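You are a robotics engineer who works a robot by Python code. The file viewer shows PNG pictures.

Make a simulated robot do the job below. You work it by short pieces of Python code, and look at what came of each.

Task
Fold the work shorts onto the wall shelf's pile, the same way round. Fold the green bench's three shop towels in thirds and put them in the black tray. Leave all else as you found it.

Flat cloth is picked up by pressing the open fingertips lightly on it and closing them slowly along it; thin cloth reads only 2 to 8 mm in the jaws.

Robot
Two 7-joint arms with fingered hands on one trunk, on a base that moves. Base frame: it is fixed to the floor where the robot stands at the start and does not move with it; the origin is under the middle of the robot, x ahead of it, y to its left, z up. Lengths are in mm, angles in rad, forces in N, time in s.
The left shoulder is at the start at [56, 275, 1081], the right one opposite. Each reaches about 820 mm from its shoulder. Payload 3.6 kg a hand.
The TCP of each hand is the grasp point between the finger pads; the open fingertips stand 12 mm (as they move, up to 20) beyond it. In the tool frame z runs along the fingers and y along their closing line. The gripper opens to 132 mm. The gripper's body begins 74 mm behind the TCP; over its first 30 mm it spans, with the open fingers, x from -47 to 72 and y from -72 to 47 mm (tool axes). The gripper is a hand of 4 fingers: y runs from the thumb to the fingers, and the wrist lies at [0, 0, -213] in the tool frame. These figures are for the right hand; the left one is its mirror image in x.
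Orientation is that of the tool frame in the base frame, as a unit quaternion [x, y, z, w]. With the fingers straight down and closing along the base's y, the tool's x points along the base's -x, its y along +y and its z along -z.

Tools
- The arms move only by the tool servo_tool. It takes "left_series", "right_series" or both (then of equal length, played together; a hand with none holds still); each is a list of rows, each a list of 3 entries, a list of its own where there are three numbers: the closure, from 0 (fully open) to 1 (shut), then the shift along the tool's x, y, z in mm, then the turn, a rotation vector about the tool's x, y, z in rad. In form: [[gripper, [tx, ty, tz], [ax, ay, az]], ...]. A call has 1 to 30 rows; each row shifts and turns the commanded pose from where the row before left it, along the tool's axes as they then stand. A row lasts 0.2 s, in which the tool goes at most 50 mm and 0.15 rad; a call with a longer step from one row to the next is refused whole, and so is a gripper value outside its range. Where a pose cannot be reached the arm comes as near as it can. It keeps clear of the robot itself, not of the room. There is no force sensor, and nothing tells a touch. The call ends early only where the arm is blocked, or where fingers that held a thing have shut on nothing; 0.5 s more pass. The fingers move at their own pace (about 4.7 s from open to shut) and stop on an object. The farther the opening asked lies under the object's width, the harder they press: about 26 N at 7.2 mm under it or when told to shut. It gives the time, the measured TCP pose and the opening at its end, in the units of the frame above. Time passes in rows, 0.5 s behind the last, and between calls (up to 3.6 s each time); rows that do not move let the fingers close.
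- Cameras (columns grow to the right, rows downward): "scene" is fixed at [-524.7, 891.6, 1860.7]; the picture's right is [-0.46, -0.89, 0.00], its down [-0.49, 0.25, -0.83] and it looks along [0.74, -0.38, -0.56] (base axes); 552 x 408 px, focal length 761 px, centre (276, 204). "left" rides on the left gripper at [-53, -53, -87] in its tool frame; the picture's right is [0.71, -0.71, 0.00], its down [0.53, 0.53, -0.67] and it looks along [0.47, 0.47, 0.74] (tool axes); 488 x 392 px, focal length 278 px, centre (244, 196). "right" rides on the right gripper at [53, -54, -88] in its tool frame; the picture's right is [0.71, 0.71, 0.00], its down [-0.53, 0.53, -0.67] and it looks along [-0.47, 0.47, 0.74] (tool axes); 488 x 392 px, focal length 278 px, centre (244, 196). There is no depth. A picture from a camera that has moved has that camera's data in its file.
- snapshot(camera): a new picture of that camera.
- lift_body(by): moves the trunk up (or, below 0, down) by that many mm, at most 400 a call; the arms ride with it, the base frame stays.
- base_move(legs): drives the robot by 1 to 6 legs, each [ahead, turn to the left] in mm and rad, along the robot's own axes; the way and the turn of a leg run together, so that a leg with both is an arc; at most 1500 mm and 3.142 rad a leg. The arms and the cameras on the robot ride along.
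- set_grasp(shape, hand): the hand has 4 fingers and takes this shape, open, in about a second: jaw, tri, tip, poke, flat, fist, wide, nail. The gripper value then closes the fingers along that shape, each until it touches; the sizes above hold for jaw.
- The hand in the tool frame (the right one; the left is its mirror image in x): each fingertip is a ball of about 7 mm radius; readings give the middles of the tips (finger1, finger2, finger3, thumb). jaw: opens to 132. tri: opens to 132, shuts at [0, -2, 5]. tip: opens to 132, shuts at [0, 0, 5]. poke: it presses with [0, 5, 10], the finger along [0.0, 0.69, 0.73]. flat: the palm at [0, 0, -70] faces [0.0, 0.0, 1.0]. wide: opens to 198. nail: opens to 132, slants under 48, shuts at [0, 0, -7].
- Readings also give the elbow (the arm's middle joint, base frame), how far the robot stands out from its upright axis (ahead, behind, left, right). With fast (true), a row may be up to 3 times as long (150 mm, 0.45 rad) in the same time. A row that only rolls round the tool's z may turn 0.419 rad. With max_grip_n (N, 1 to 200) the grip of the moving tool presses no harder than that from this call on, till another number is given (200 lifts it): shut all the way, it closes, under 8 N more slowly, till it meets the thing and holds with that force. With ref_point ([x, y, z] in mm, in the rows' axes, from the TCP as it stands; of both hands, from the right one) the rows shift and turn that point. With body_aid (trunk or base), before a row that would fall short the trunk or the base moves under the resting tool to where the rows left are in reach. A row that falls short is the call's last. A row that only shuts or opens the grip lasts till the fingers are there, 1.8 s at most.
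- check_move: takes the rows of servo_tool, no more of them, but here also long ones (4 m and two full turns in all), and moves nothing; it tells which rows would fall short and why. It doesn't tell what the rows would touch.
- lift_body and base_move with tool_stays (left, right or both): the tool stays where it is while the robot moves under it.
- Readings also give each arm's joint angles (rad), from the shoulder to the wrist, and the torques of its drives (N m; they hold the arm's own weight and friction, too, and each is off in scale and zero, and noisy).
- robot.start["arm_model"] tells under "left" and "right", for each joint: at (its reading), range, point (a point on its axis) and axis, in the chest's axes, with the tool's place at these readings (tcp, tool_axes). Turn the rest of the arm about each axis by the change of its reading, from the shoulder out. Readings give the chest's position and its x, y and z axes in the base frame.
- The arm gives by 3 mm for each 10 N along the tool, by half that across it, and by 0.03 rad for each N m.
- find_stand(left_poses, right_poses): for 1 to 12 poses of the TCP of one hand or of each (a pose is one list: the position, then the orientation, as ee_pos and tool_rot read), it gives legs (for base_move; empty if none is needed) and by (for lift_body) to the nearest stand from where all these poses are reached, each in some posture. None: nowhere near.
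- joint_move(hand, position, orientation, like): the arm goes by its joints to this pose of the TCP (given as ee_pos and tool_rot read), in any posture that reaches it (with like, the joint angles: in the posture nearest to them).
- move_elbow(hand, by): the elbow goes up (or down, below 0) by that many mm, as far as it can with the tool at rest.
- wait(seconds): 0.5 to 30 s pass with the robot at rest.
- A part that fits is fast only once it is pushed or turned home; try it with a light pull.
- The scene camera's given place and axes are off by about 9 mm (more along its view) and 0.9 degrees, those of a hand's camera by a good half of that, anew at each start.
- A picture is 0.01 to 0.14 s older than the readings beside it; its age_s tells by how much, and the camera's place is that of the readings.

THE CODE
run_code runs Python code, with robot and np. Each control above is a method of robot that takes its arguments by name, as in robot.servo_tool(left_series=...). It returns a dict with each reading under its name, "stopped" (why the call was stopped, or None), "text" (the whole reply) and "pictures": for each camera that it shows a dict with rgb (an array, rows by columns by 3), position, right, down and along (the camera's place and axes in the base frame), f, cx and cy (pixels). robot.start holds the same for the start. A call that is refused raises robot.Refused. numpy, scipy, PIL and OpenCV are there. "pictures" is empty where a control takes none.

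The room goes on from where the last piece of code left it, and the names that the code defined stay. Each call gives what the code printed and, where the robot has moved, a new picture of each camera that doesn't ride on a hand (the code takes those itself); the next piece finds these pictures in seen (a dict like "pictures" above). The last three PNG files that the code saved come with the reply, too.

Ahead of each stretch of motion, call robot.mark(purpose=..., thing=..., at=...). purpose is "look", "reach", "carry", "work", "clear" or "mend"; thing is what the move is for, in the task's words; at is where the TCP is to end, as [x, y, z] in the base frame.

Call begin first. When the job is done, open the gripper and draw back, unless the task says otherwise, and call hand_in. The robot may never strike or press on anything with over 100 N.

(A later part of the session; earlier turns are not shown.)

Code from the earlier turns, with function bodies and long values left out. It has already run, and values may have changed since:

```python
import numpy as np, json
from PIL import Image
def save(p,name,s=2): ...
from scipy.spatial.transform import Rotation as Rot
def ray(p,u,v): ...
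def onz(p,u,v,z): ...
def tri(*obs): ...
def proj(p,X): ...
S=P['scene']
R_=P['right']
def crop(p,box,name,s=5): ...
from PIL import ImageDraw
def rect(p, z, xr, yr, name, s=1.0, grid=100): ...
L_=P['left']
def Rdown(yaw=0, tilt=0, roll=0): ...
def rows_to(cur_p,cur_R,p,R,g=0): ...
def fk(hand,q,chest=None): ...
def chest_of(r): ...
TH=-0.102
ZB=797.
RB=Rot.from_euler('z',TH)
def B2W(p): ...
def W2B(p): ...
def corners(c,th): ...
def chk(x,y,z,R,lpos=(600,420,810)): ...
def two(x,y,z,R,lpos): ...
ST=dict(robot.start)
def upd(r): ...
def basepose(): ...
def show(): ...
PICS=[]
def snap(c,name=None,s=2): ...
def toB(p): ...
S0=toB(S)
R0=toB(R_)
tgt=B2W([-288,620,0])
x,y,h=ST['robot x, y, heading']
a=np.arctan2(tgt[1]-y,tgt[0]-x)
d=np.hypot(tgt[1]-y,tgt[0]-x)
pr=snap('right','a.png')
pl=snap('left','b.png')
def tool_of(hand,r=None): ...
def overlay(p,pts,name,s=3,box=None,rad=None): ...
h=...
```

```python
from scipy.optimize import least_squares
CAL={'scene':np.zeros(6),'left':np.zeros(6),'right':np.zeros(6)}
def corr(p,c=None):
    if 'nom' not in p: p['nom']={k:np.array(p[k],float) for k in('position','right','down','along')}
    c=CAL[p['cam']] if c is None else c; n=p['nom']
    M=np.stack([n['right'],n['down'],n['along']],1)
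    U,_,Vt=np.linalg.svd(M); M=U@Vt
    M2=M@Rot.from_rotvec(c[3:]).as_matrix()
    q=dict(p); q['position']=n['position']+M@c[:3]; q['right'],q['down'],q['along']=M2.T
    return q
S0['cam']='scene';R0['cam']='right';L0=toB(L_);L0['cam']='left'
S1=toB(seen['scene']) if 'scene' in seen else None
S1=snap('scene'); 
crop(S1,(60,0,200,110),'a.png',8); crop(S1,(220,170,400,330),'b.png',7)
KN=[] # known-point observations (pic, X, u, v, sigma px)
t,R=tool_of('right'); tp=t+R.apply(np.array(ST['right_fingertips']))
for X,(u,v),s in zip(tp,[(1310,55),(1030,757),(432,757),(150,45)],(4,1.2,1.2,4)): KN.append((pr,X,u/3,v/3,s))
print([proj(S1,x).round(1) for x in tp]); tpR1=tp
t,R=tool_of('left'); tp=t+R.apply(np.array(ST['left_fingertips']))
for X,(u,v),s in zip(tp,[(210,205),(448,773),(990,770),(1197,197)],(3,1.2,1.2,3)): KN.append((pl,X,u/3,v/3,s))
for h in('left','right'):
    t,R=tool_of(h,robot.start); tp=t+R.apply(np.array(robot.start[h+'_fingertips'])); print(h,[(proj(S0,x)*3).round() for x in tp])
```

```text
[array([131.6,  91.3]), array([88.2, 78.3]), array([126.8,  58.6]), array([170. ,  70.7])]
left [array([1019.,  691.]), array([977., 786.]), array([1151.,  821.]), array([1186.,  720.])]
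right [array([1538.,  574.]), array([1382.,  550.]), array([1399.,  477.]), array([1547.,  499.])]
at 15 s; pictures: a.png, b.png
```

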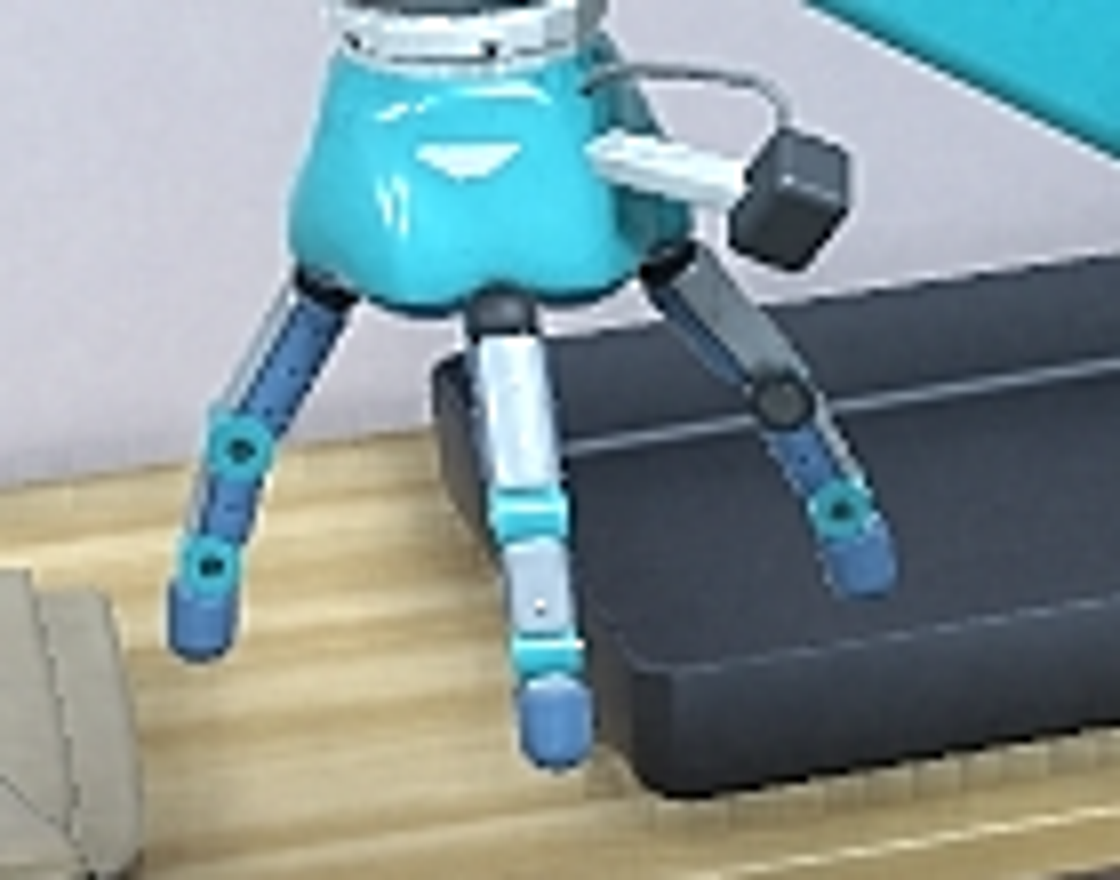

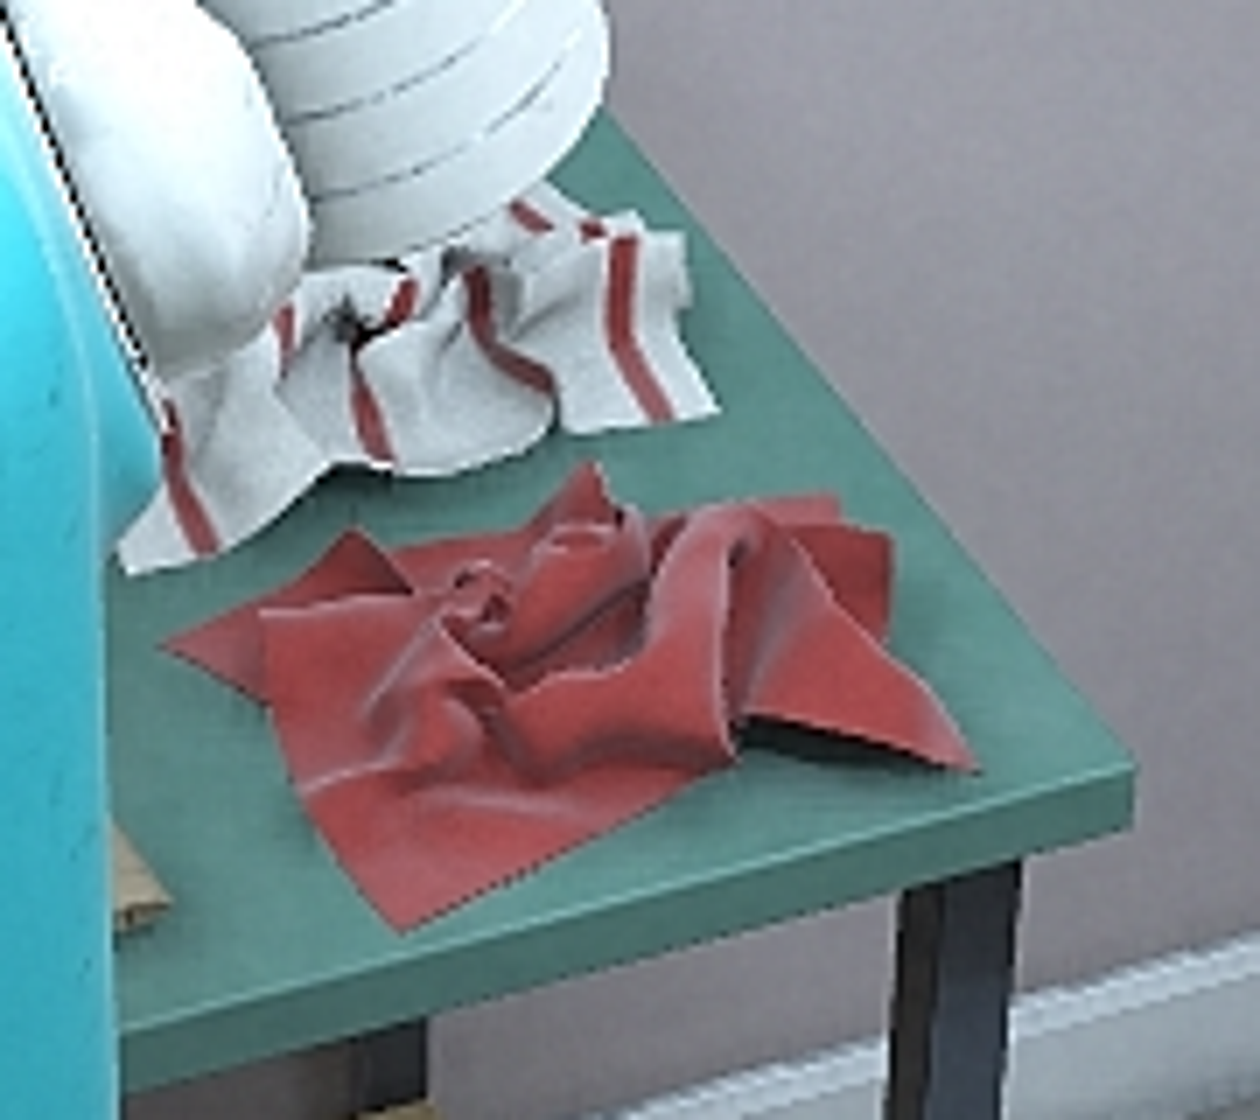

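```python
KN=KN[:8]
for X,(u,v) in zip(tpR1[[0,1,3]],[(556,738),(202,630),(862,568)]): KN.append((S1,X,60+u/8,v/8,1.2))
t,R=tool_of('right',robot.start); tp=t+R.apply(np.array(robot.start['right_fingertips']))
KN+= [(S0,tp[0],1521/3,572/3,1.2),(S0,tp[1],1364/3,547/3,1.2)]
t,R=tool_of('left',robot.start); tp=t+R.apply(np.array(robot.start['left_fingertips']))
KN+= [(S0,tp[3],1173/3,711/3,1.5)]
b=lambda u,v:(140+u/5,150+v/5); s1=lambda u,v:(220+u/7,170+v/7); c6=lambda u,v:(140+u/6,210+v/6); a8=lambda u,v:(u/8,40+v/8)
FE={ # name: (on bench plane offset or None, observations)
'corner':(0,[(R0,*b(893,92)),(S1,*s1(1136,768))]),
'redFL':(1,[(R0,*b(1187,514)),(S1,*s1(402,934))]),
'redFR':(None,[(R0,*b(936,215)),(S1,*s1(982,773))]),
'redBR':(1,[(R0,*b(517,385)),(S1,*s1(838,495))]),
'whFR':(1,[(R0,*b(430,474)),(S1,*s1(720,412))]),
'whFL':(1,[(R0,*b(771,703)),(S1,*s1(128,575))]),
'crotch':(3,[(S0,237/3,850/3),(pr,838/3,251/3)]),
'lhem_in':(2,[(S0,229/3,1031/3),(pr,1095/3,28/3)]),
'wc':(3,[(S0,190/3,678/3),(pr,658/3,480/3)]),
'rwl':(2,[(S0,424/3,612/3),(pr,418/3,373/3)]),
'pileFR':(None,[(S0,*a8(577,555)),(pr,*c6(593,122))]),
'pileLow':(None,[(S0,*a8(528,610)),(pr,*c6(645,100))]),
'pileHem':(None,[(S0,*a8(510,250)),(pr,*c6(92,512))]),
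'green':(None,[(pr,1115/3,541/3),(pl,400/3,46/3)]),
}
def solveBA():
    names=list(FE); x0=np.concatenate([CAL['scene'],CAL['left'],CAL['right'],[ZB]]+[tri(*[(corr(p),u,v) for p,u,v in FE[n][1]])[0] for n in names])
    def res(x):
        c={'scene':x[:6],'left':x[6:12],'right':x[12:18]}; r=[]
        r+=list(c['scene']/[7,7,14,.012,.012,.012])+list(c['left']/[4,4,8,.007,.007,.007])+list(c['right']/[4,4,8,.007,.007,.007])
        for p,X,u,v,s in KN: r+=list((proj(corr(p,c[p['cam']]),X)-[u,v])/s)
        for i,n in enumerate(names):
            X=x[19+3*i:22+3*i]
            if FE[n][0] is not None: r.append((X[2]-x[18]-FE[n][0])/1.5)
            for p,u,v in FE[n][1]: r+=list((proj(corr(p,c[p['cam']]),X)-[u,v])/1.0)
        return np.array(r)
    o=least_squares(res,x0,loss='soft_l1',x_scale='jac'); x=o.x
    CAL.update(scene=x[:6],left=x[6:12],right=x[12:18])
    print({k:v.round(3) for k,v in CAL.items()},'ZB',x[18].round(1),'rms',np.sqrt(np.mean(o.fun**2)).round(2), np.abs(o.fun).max().round(1))
    for i,n in enumerate(names): print(n,x[19+3*i:22+3*i].round(1))
    return x[18]
zb=solveBA()
Sc,prc,plc=corr(S0),corr(pr),corr(pl)
def line_int(p,uv1,uv2):
    # plane through camera and two pixels -> (u,z) line for an edge along v
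    o,d1=ray(p,*uv1);_,d2=ray(p,*uv2);n=np.cross(d1,d2);return n/np.linalg.norm(n),o
def edge(v,*ls):
    A=[];bb=[]
    for n,o in ls: A.append([n[0],n[2]]);bb.append(n@o-n[1]*v)
    return np.linalg.solve(A,bb).round(1)
print('shelf top front',edge(600,line_int(Sc,(993/3,237/3),(0,403/3)),line_int(prc,(210/3,360/3),(950/3,750/3))))
print('shelf low front',edge(600,line_int(Sc,(993/3,257/3),(0,425/3)),line_int(prc,(190/3,310/3),(950/3,717/3))))
rect(prc,zb+2,(-50,700),(200,1200),'a.png',1.3)
rect(corr(S1),zb+2,(-50,700),(-50,700),'b.png',1.5)
```

```text
{'scene': array([ 1.9700e-01,  4.1400e-01, -1.2272e+01, -1.0000e-03,  4.0000e-03,
        2.0000e-03]), 'left': array([ 2.733e+00, -1.803e+00, -4.854e+00,  2.000e-03, -7.000e-03,
        3.000e-03]), 'right': array([-8.4700e-01,  4.1610e+00,  1.1519e+01,  3.0000e-03,  6.0000e-03,
       -0.0000e+00])} ZB 796.6 rms 0.45 2.4
corner [  2.7   6.7 796.2]
redFL [ 11.5 251.9 797.6]
redFR [ 14.9  55.  798.1]
redBR [164.9  34.1 797.8]
whFR [221.1  52.  797.9]
whFL [209.4 270.6 797.6]
crotch [229.2 630.6 799.4]
lhem_in [ 42.9 666.7 798.9]
wc [461.  631.7 799.6]
rwl [488.8 432.5 798.4]
pileFR [ 292.8  580.4 1181.8]
pileLow [ 294.9  594.  1167.8]
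pileHem [ 482.6  567.8 1179.6]
green [272.8 994.3 801.2]
shelf top front [ 287.1 1156.2]
shelf low front [ 281.9 1143.2]
at 15 s; pictures: a.png, b.png
```

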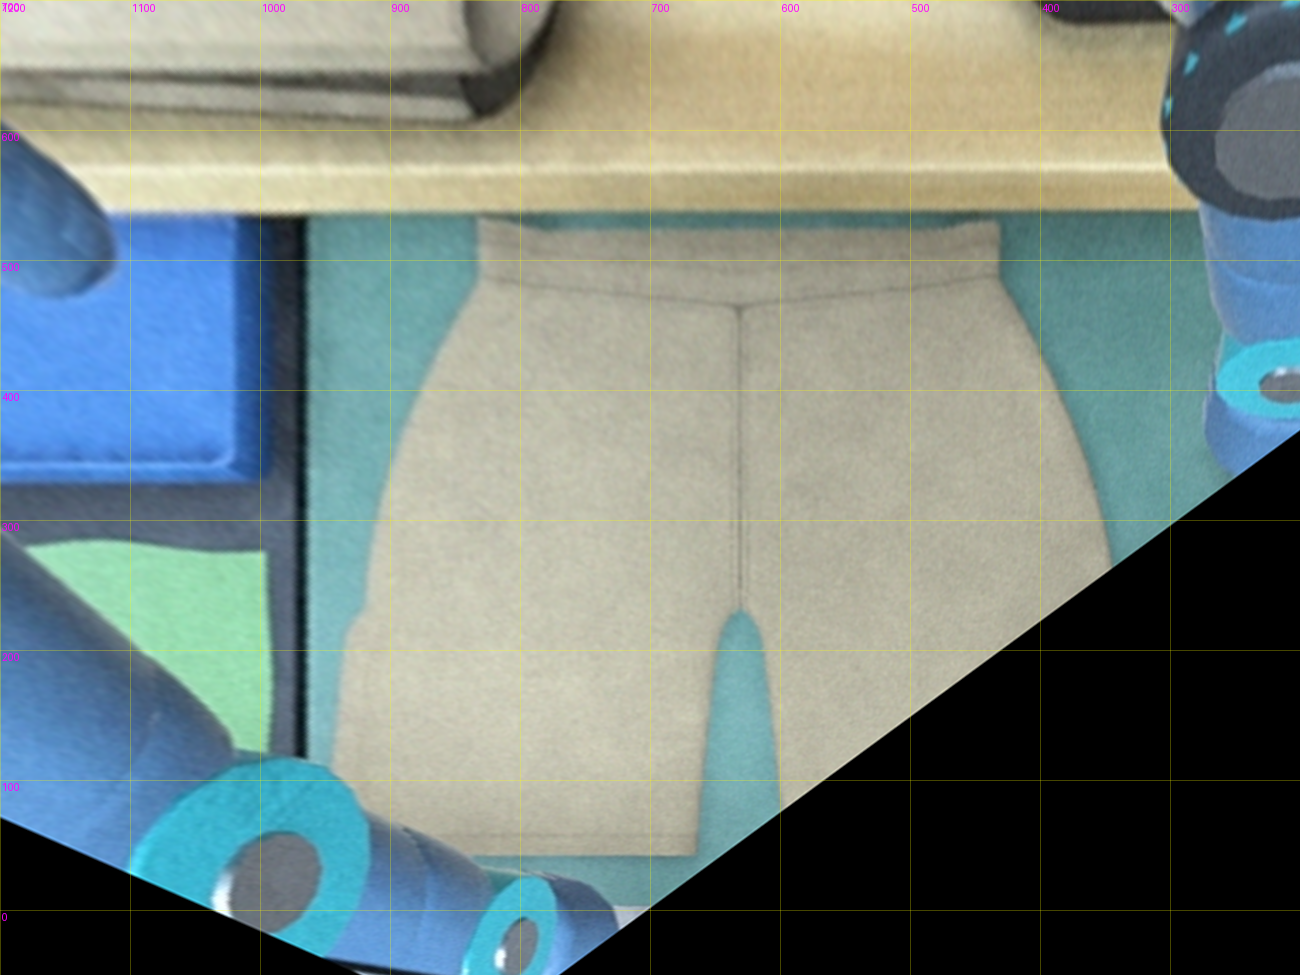

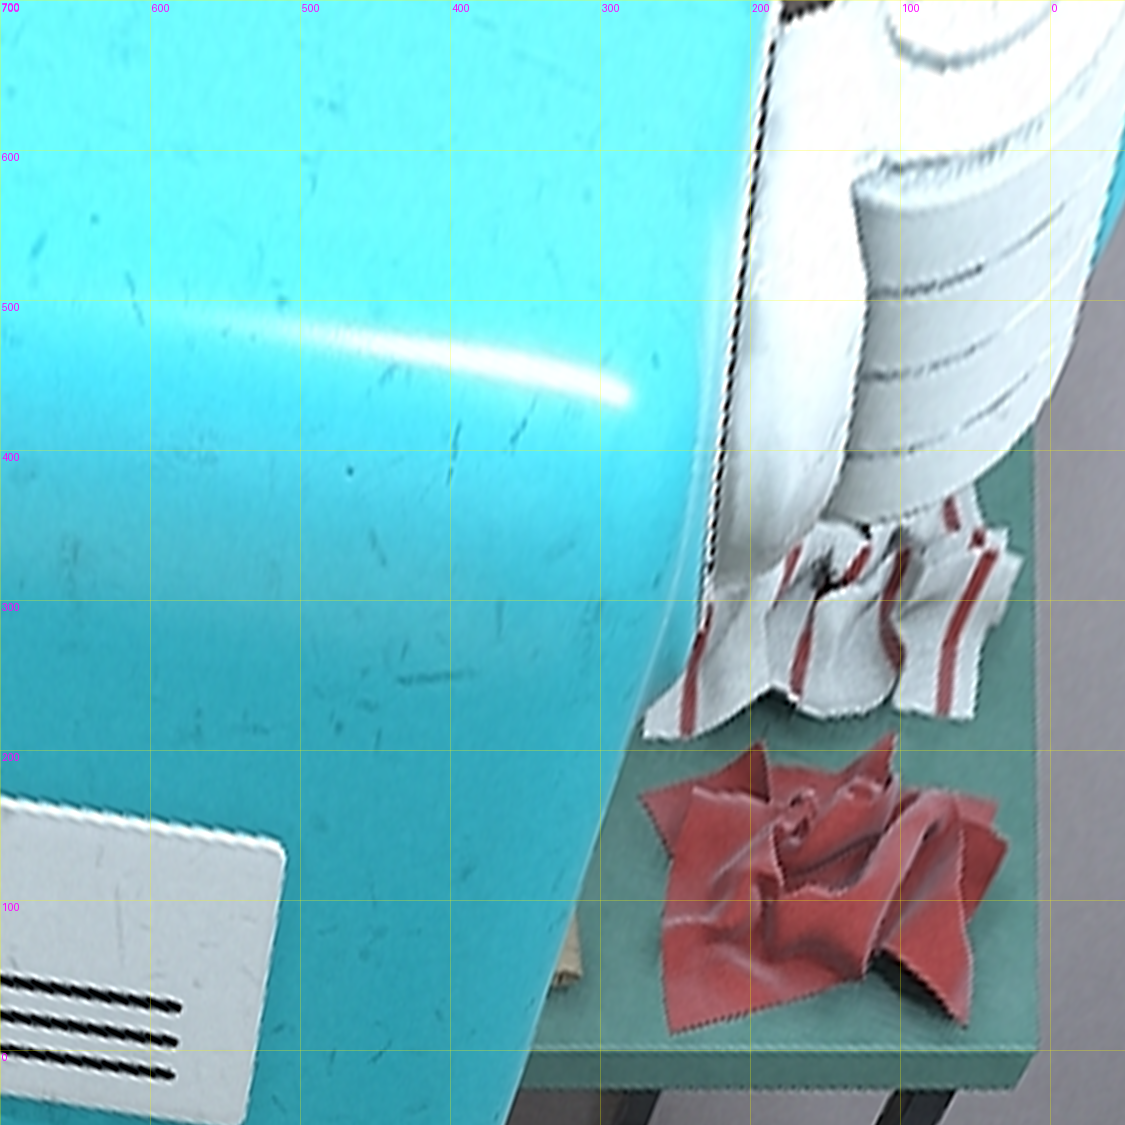

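```python
from scipy.spatial.transform import Slerp
ZB=796.6
CMD={}; GRIP={'left':0.,'right':0.}
def sync(*hs):
    for h in hs or ('left','right'): CMD[h]=tool_of(h)
def dense(start,wps,blend):
    # wps: (pos,R,grip); None keeps the value. Corners are rounded.
    pts=[start]
    for w in wps:
        w=list(w)+[None]*(3-len(w)); l=pts[-1]
        pts.append((l[0] if w[0] is None else np.array(w[0],float), l[1] if w[1] is None else w[1], l[2] if w[2] is None else w[2]))
    Ps=[];Rs=[];Gs=[]
    for a,b in zip(pts[:-1],pts[1:]):
        L=max(np.linalg.norm(b[0]-a[0]),(a[1].inv()*b[1]).magnitude()*310,1); n=max(int(L),1)
        s=np.arange(n)/n; Ps.append(a[0]+np.outer(s,b[0]-a[0])); Gs.append(a[2]+s*(b[2]-a[2]))
        Rs.append(Slerp([0,1],Rot.concatenate([a[1],b[1]]))(s).as_quat())
    Ps=np.vstack(Ps+[pts[-1][0][None]]);Gs=np.concatenate(Gs+[[pts[-1][2]]]);Q=np.vstack(Rs+[pts[-1][1].as_quat()[None]])
    for i in range(1,len(Q)):
        if Q[i]@Q[i-1]<0: Q[i]*=-1
    if blend and len(wps)>1:
        N=len(Ps);P2=Ps.copy();Q2=Q.copy()
        for i in range(N):
            k=min(blend,i,N-1-i); P2[i]=Ps[i-k:i+k+1].mean(0);Q2[i]=Q[i-k:i+k+1].mean(0)
        Ps,Q=P2,Q2
    return Ps,Rot.from_quat(Q),Gs
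def ease(n,r=0.25):
    t=(np.arange(n)+.5)/n; v=np.minimum(1,np.minimum(t,1-t)/r+0.15) if n>3 else np.ones(n); return np.cumsum(v)/v.sum()
def plan(step=40,blend=40,n=None,start=None,**hands):
    D={h:dense((*(start or CMD)[h],GRIP[h]),w,blend) for h,w in hands.items() if w}
    N=max(len(d[0]) for d in D.values())
    if n is None:
        n=1
        while np.diff(np.r_[0,ease(n)]).max()*N>step: n+=1
    out={}
    for h,(Ps,Rs,Gs) in D.items():
        f=ease(n)*(len(Ps)-1); i0=np.minimum(f.astype(int),len(Ps)-2); fr=f-i0
        out[h]=[(Ps[i]*(1-a)+Ps[i+1]*a,Rs[int(round(i+a))],float(np.clip(Gs[i]*(1-a)+Gs[i+1]*a,0,1))) for i,a in zip(i0,fr)]
    return out
def torows(h,poses,start=None):
    p,R=start or CMD[h]; rows=[]
    for q,Q,g in poses:
        rows.append([round(g,4),[float(x) for x in R.inv().apply(q-p)],[float(x) for x in (R.inv()*Q).as_rotvec()]]); p,R=q,Q
    return rows
def check(pl):
    k={}
    for h,ps in pl.items():
        if len(ps)>30: ps=[ps[i] for i in np.linspace(0,len(ps)-1,30).round().astype(int)]
        k[h+'_series']=torows(h,ps)
    t=robot.check_move(**k)['text']; return '\n'.join(l for l in t.split('\n') if 'fingertips' not in l)
def run(pl,force=False,**kw):
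    if not force:
        t=check(pl)
        if not t.startswith('every'): print('NOT RUN:',t); raise RuntimeError('unreachable')
    n=len(next(iter(pl.values())))
    for i in range(0,n,30):
        k={h+'_series':torows(h,ps[i:i+30]) for h,ps in pl.items()}
        r=upd(robot.servo_tool(**k,**kw))
        for h,ps in pl.items():
            l=ps[i:i+30][-1]; CMD[h]=(l[0],l[1]); GRIP[h]=l[2]
        if r['stopped']: print(r['text'][:600]); sync(); raise RuntimeError('stopped')
    for h in pl:
        t,R=tool_of(h); print(h,'at',t.round(1),'err',(t-CMD[h][0]).round(1),'rot',round((R.inv()*CMD[h][1]).magnitude(),3),'w',ST[h+'_width'])
    return r
def go(step=40,blend=40,n=None,force=False,kw={},**hands): return run(plan(step,blend,n,**hands),force,**kw)
def mark(purpose,thing,at): robot.mark(purpose=purpose,thing=thing,at=[float(x) for x in B2W(at).round()])
def G(w): return float(np.clip(1-w/132,0,1))
_snap=snap
def snap(c,name=None,s=2): return corr(_snap(c,name,s))
def tips(h):
    t,R=tool_of(h); return t+R.apply(np.array(ST[h+'_fingertips']))
mark('reach','work shorts',[122,867,936])
upd(robot.lift_body(by=-360)); show(); print(ST['stands out'],ST['chest axes'])
upd(robot.set_grasp(shape='tip',hand='left')); print(ST['left_fingertips'])
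sync()
mark('reach','work shorts',[66,920,860])
go(left=[([66,920,860],Rdown(),G(36))],right=[([50,300,1010],Rdown(0,0,0.35))],n=12)
show(); print(ST['left_fingertips'])
pl1=snap('left','a.png'); pr1=snap('right','b.png')
```

```text
t 20.1 base [-2.87832e+02  6.73090e+02 -1.56000e-01] chest [-256.  665.  956.] travel [-234.0, 442.0]
left [122.7 866.7 936.9] w 131.9 q [1.522, 1.216, -0.644, 2.087, -1.15, 2.012, -0.234] sh [-171.  932.  970.] elb [  76. 1118. 1020.] wr [ 123.  865. 1152.]
right [156.9 487.9 943.3] w 131.9 q [1.766, 0.709, -0.867, 1.581, 1.731, -2.014, -0.262] sh [-257.  387.  974.] elb [  25.  264. 1032.] wr [ 156.  490. 1158.]
[550.0, 250.0, 570.0, 430.0] [[0.9551, -0.2529, -0.1541], [0.256, 0.9667, 0.0], [0.1489, -0.0395, 0.9881]]
[[-91.5, -0.4, -5.2], [-0.6, 73.4, 4.5], [90.8, 0.0, -5.4], [0.8, -73.5, 4.8]]
left at [ 65.1 920.2 860.6] err [-0.9  0.2  0.6] rot 0.003 w 35.8
right at [  48.9  300.1 1011.1] err [-1.1  0.1  1.1] rot 0.007 w 131.9
t 24.6 base [-2.87832e+02  6.73090e+02 -1.56000e-01] chest [-256.  665.  957.] travel [-234.0, 442.0]
left [ 65.1 920.2 860.6] w 35.8 q [1.368, 1.62, -0.768, 2.443, -1.15, 1.651, -0.195] sh [-172.  933.  967.] elb [ -18. 1196. 1040.] wr [  65.  921. 1076.]
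right [  48.9  300.1 1011.1] w 131.9 q [1.937, 1.461, -1.063, 1.873, 2.121, -1.96, -1.077] sh [-258.  388.  978.] elb [-145.  122. 1101.] wr [  47.  299. 1226.]
[[-95.6, 0.4, -9.6], [1.0, 24.5, 4.5], [92.8, -0.3, -7.3], [0.2, -25.0, 5.7]]
at 25 s; pictures: scene, a.png, b.png
```

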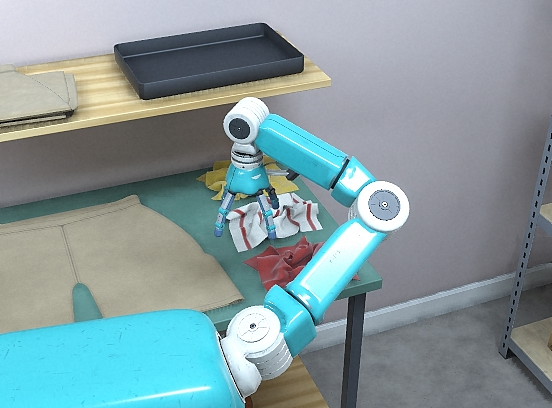

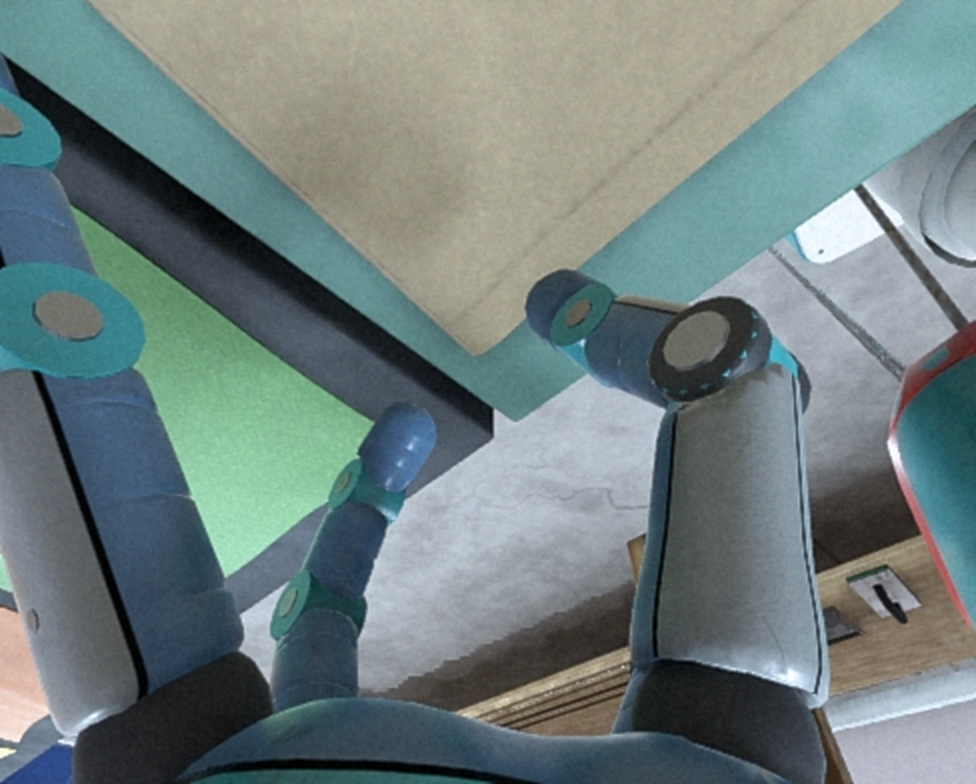

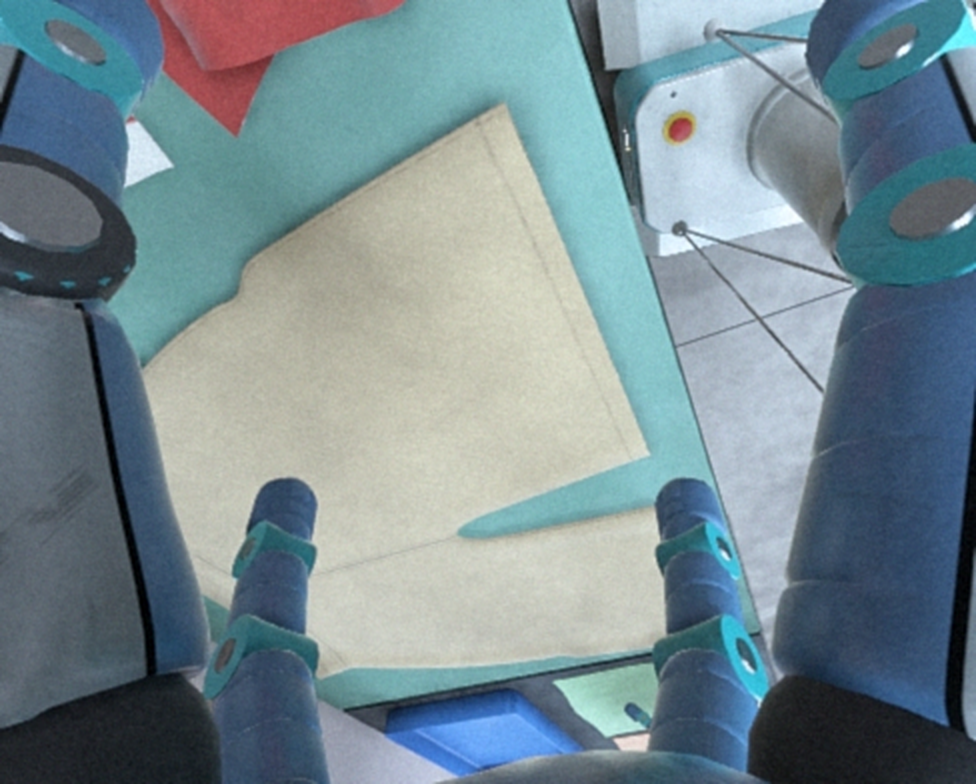

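```python
print(tri((plc,758/3,214/3),(pl1,477/2,356/2)), tri((plc,787/3,263/3),(pl1,516/2,421/2)))
print(onz(pl1,477/2,356/2,ZB+2), onz(pl1,516/2,421/2,ZB))
print(onz(pr1,505/2,102/2,ZB+2),onz(pr1,650/2,455/2,ZB+2))
overlay(pl1,tips('left'),'a.png',3,rad=7)
rect(pl1,ZB+2,(-20,200),(820,1040),'b.png',4,grid=20)
```

```text
(array([ 42.3, 945.1, 805.5]), [0.1, 0.1]) (array([  4.1, 962.2, 796.6]), [0.6, 0.6])
[ 38.71301204 949.11461546 798.6       ] [  4.50460213 962.71135538 796.6       ]
[ 45.11241047 314.06995173 798.6       ] [ 44.35929328 597.16873484 798.6       ]
at 25 s; pictures: a.png, b.png
```

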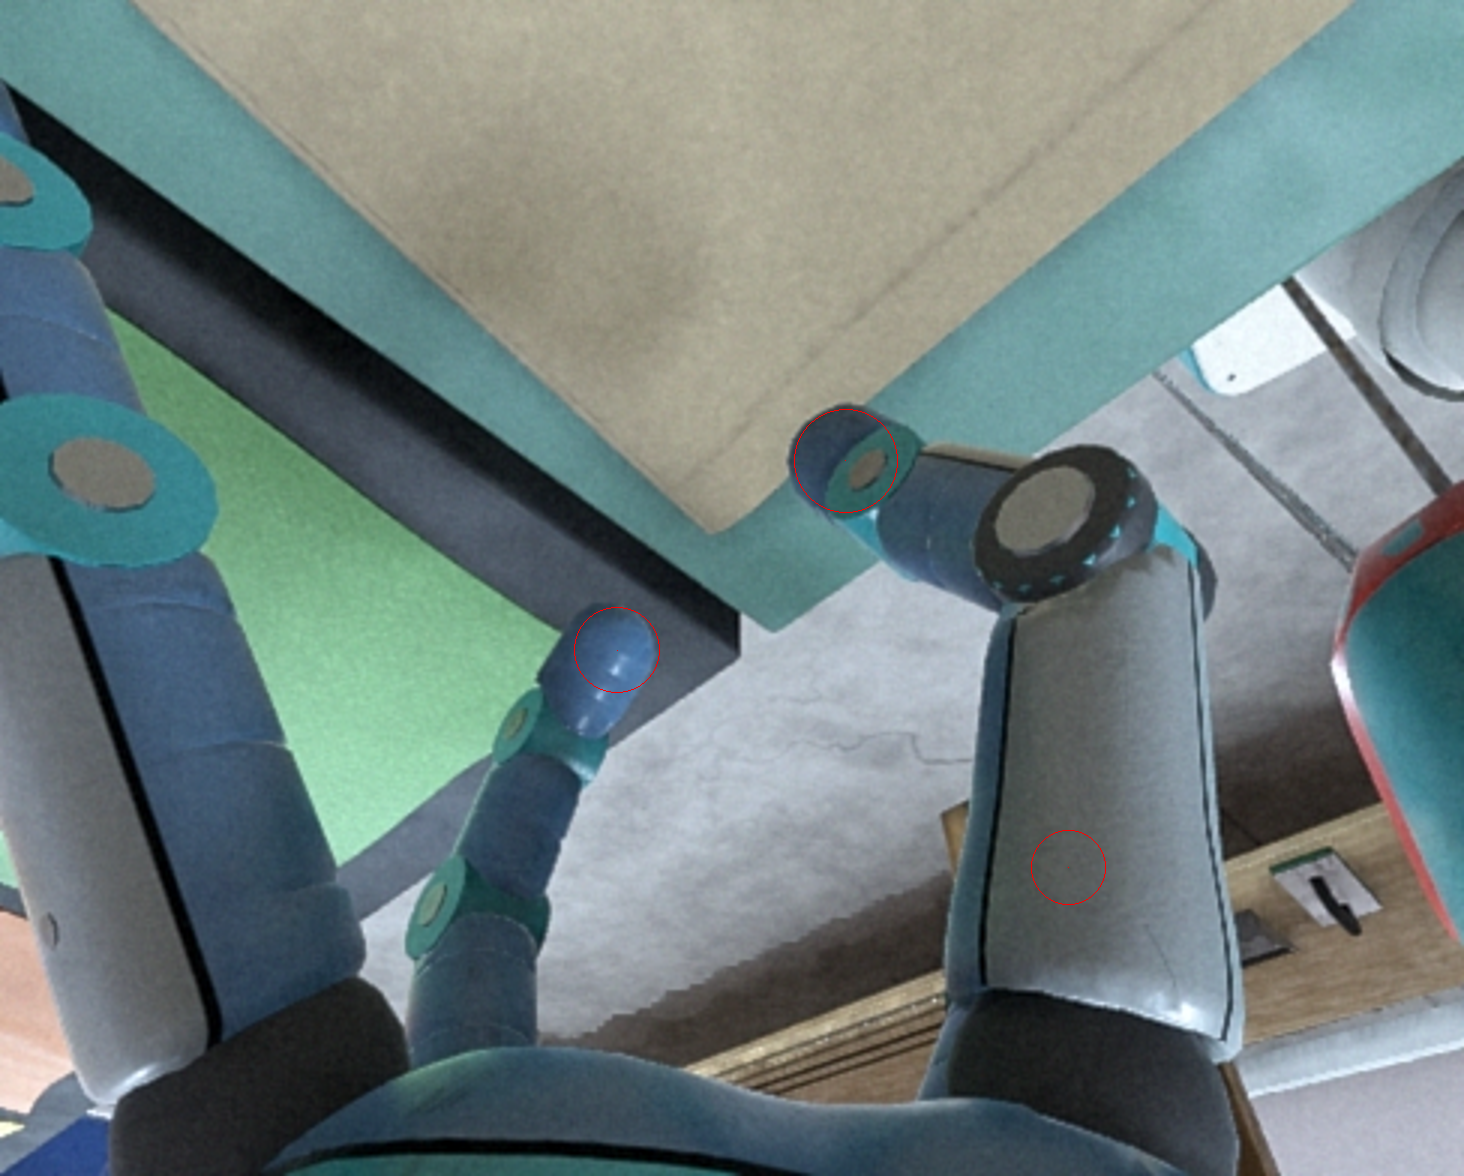

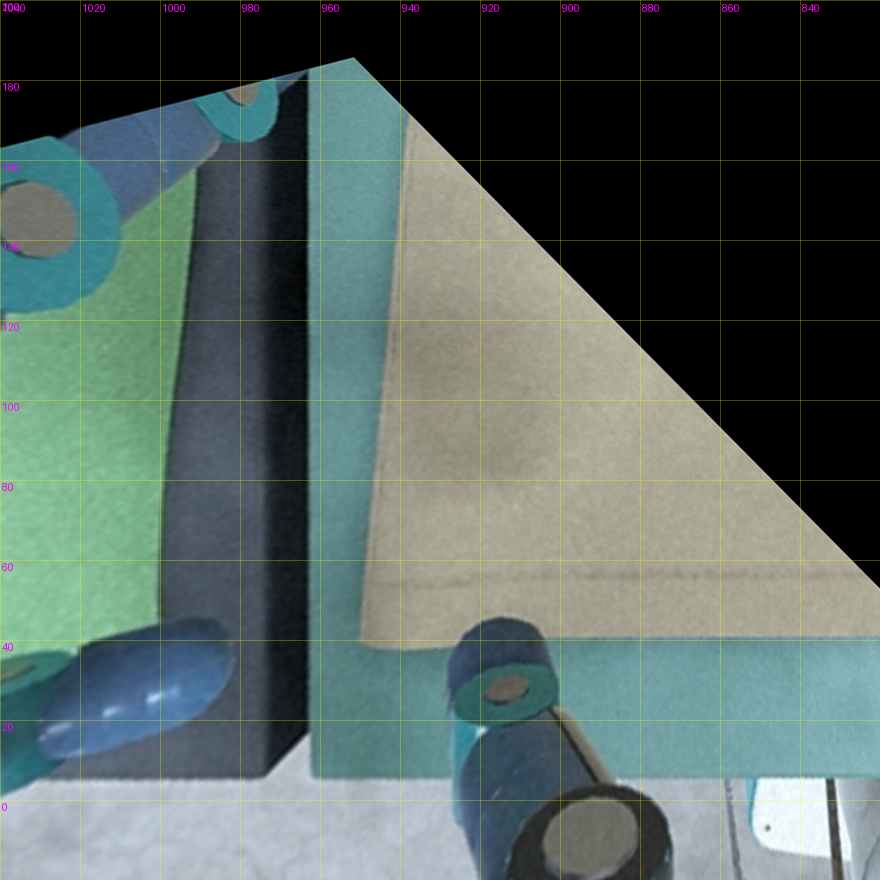

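```python
mark('reach','work shorts',[65,915,812])
go(left=[([65,915,812],)],step=14)
print(ST['left_fingertips'],ST['left_joint torques'])
pl2=snap('left','a.png')
```

```text
left at [ 63.8 914.7 812.9] err [-1.2 -0.3  0.9] rot 0.003 w 35.8
[[-92.2, 0.2, -5.3], [1.0, 24.5, 4.5], [92.8, -0.3, -7.3], [0.2, -25.0, 5.7]] [9.21, 5.98, 3.25, -1.43, -0.06, 0.03, -0.06]
at 26 s; pictures: scene, a.png
```

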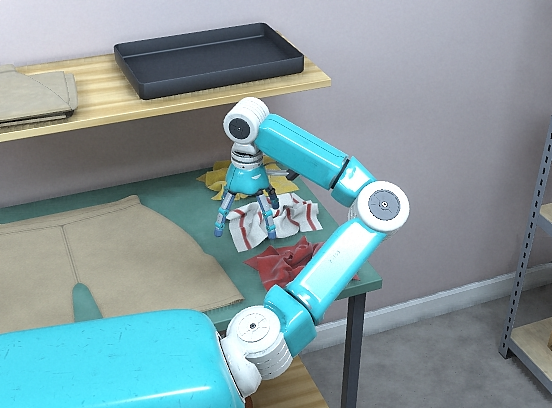

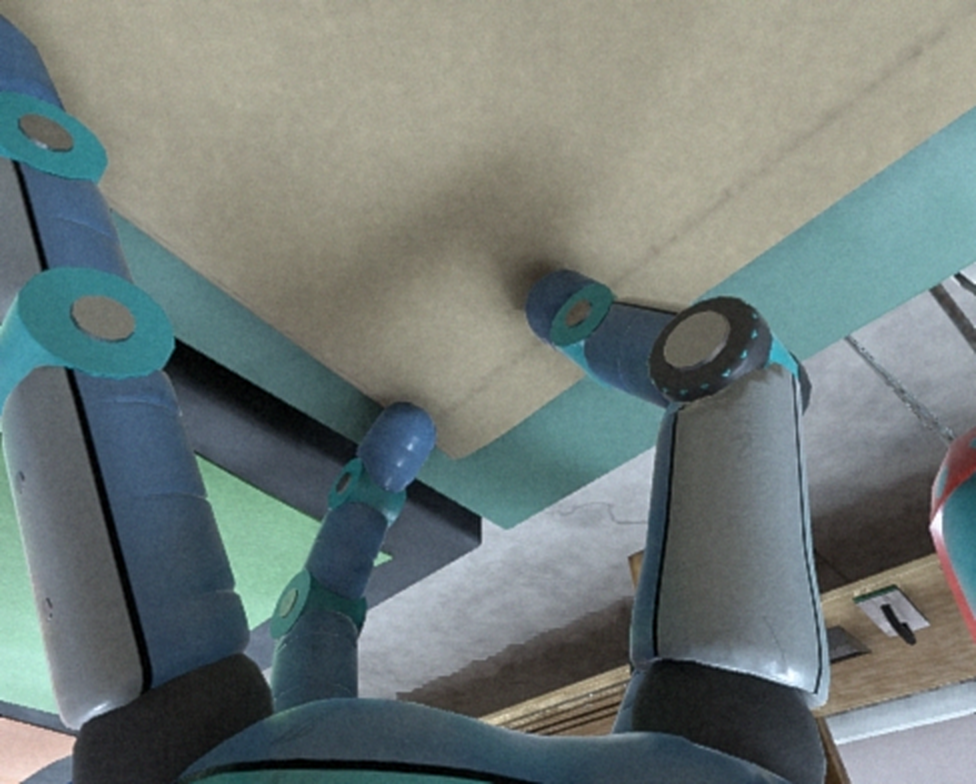

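```python
print(tri((pl2,456/2,460/2),(pl1,477/2,356/2)), tri((pl2,510/2,528/2),(pl1,516/2,421/2)))
go(left=[([65,915,808],)],n=2)
print(ST['left_fingertips'],ST['left_joint torques'])
pl3=snap('left','a.png')
```

```text
(array([ 35.2, 953.7, 791.1]), [0.5, 0.5]) (array([  2.9, 963.5, 795. ]), [0.5, 0.5])
left at [ 64.6 914.9 811.2] err [-0.4 -0.1  3.2] rot 0.002 w 36.4
[[-92.2, 0.2, -5.3], [1.0, 24.5, 4.5], [92.8, -0.3, -7.3], [0.2, -25.0, 5.7]] [7.14, 4.63, 2.14, -1.66, -0.13, -0.04, -0.13]
at 27 s; pictures: scene, a.png
```

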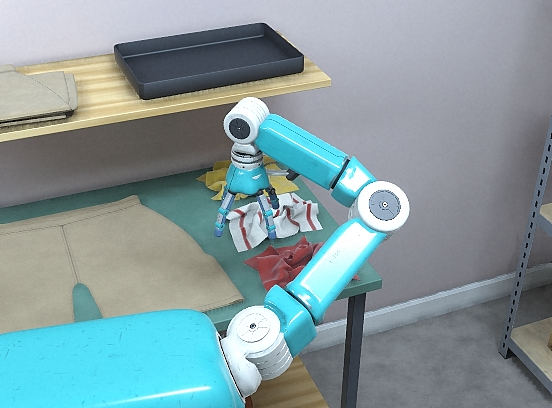

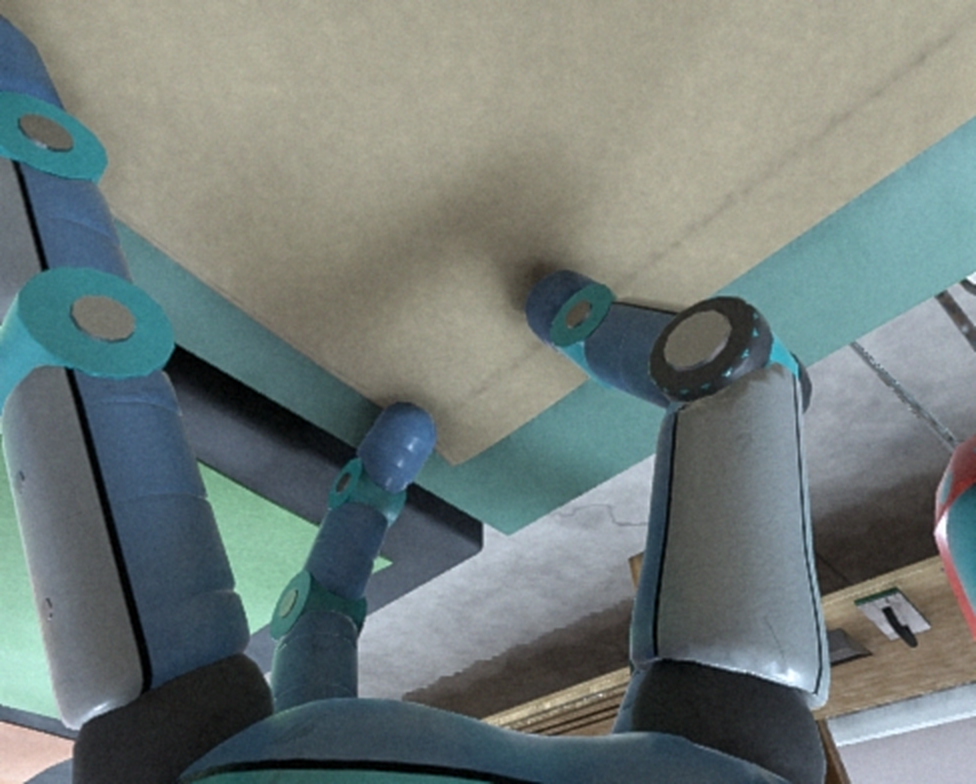

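```python
def pinch(n=8,hold=2,**shift):
    pl={}
    for h,s in shift.items():
        p,R=CMD[h]; g0=GRIP[h]; s=np.array(s,float)
        pl[h]=[(p+s*(i+1)/n,R,g0+(1-g0)*(i+1)/n) for i in range(n)]+[(p+s,R,1.0)]*hold
    return run(pl,force=True)
mark('reach','work shorts',[65,907,809])
pinch(left=[0,-8,0.5])
print(ST['left_fingertips'])
pl4=snap('left','a.png')
```

```text
left at [ 64.8 906.9 813.4] err [-0.2 -0.1  4.9] rot 0.007 w 10.9
[[-75.4, 0.2, 4.2], [0.5, 3.2, -0.1], [78.6, -0.4, 3.0], [0.7, -7.4, 2.9]]
at 29 s; pictures: scene, a.png
```

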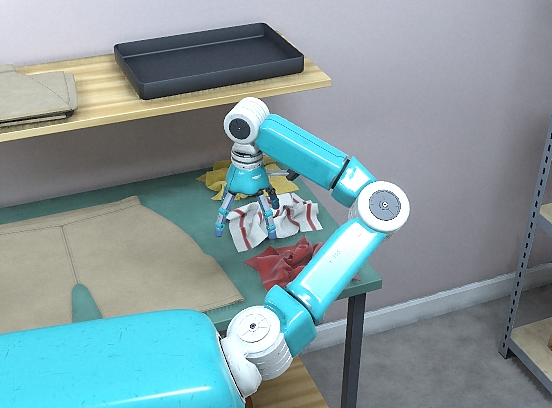

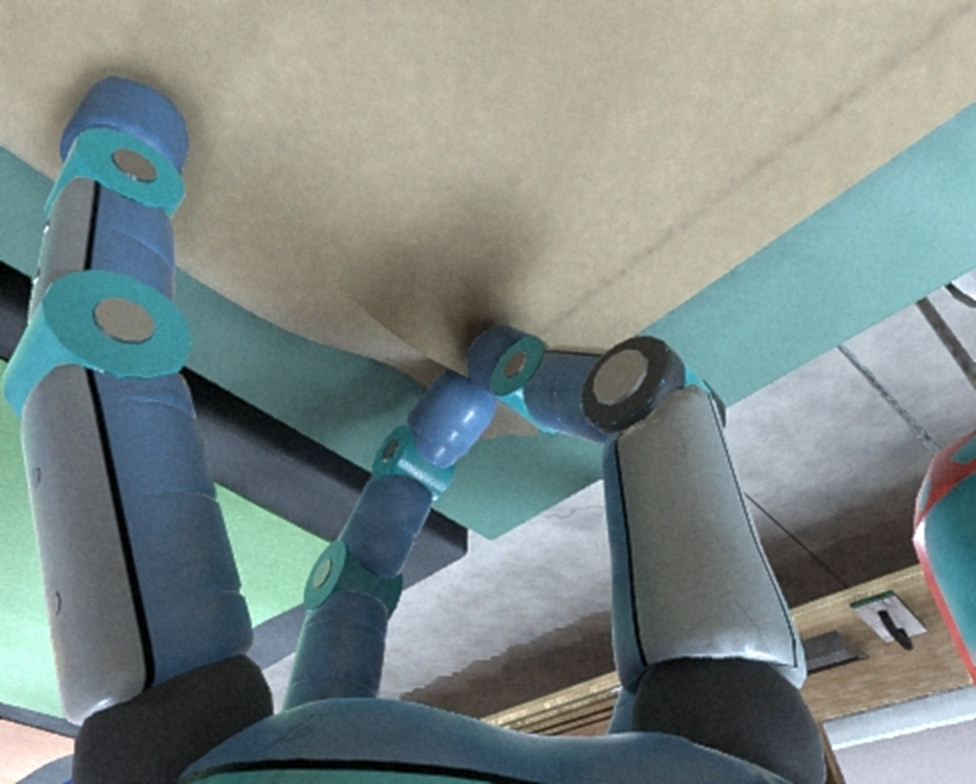

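```python
mark('work','work shorts',[66,860,880])
go(left=[([65,900,840],),([66,860,880],)],step=22,blend=15)
print(ST['left_fingertips'])
pl5=snap('left','a.png'); pr5=snap('right','b.png')
```

```text
left at [ 64.9 859.8 881.3] err [-1.1 -0.2  1.3] rot 0.004 w 9.0
[[-75.4, 0.2, 4.2], [-0.4, -2.7, -3.6], [74.4, -0.3, 4.1], [0.1, -9.9, 5.0]]
at 31 s; pictures: scene, a.png, b.png
```

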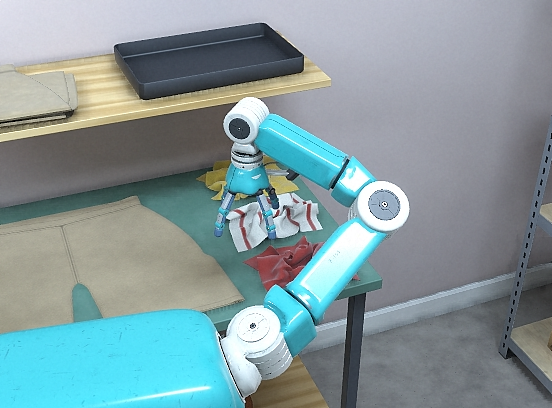

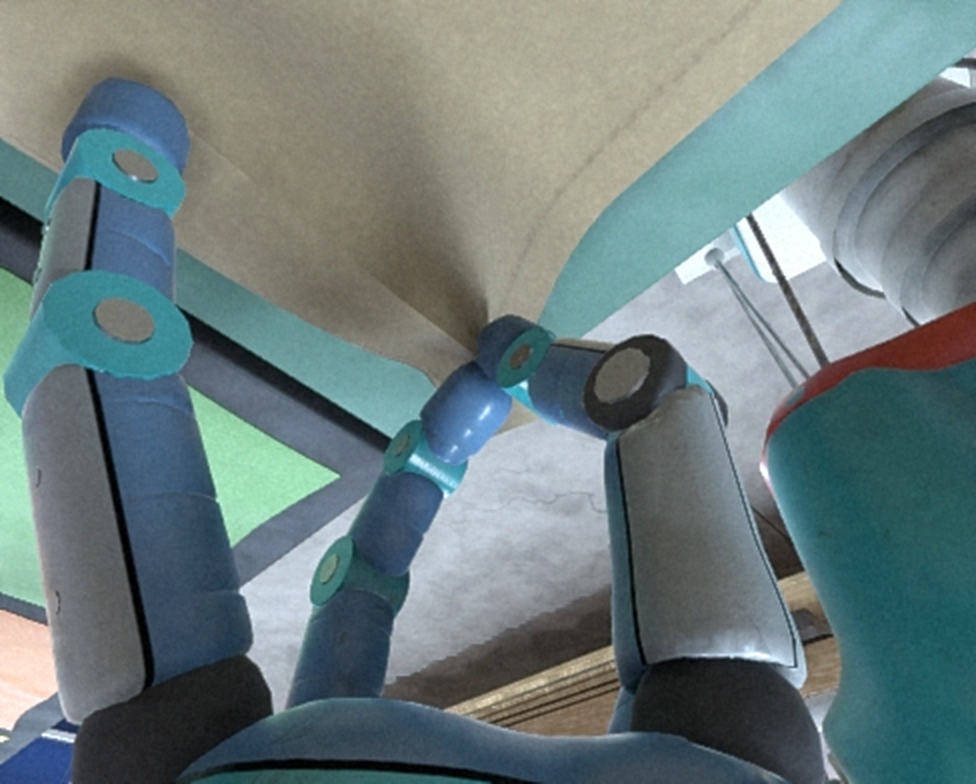

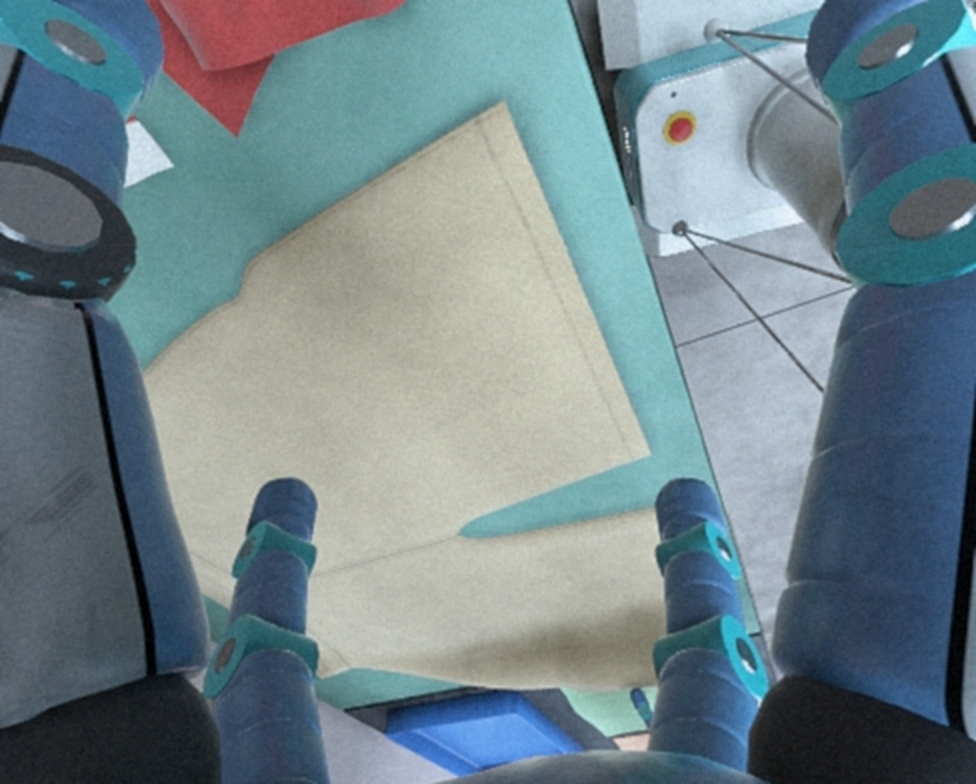

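```python
mark('work','work shorts',[88,670,880])
go(left=[([72,790,925],),([82,720,920],),([88,670,880],)],step=35,blend=30)
print(ST['left_fingertips'])
pl6=snap('left','a.png'); pr6=snap('right','b.png'); s6=snap('scene','c.png',3)
```

```text
left at [ 88.5 669.9 881.2] err [ 0.5 -0.1  1.2] rot 0.007 w 9.0
[[-75.4, 0.2, 4.2], [-0.4, -2.7, -3.6], [74.4, -0.3, 4.1], [0.1, -9.9, 5.0]]
at 33 s; pictures: scene, a.png, b.png, c.png
```

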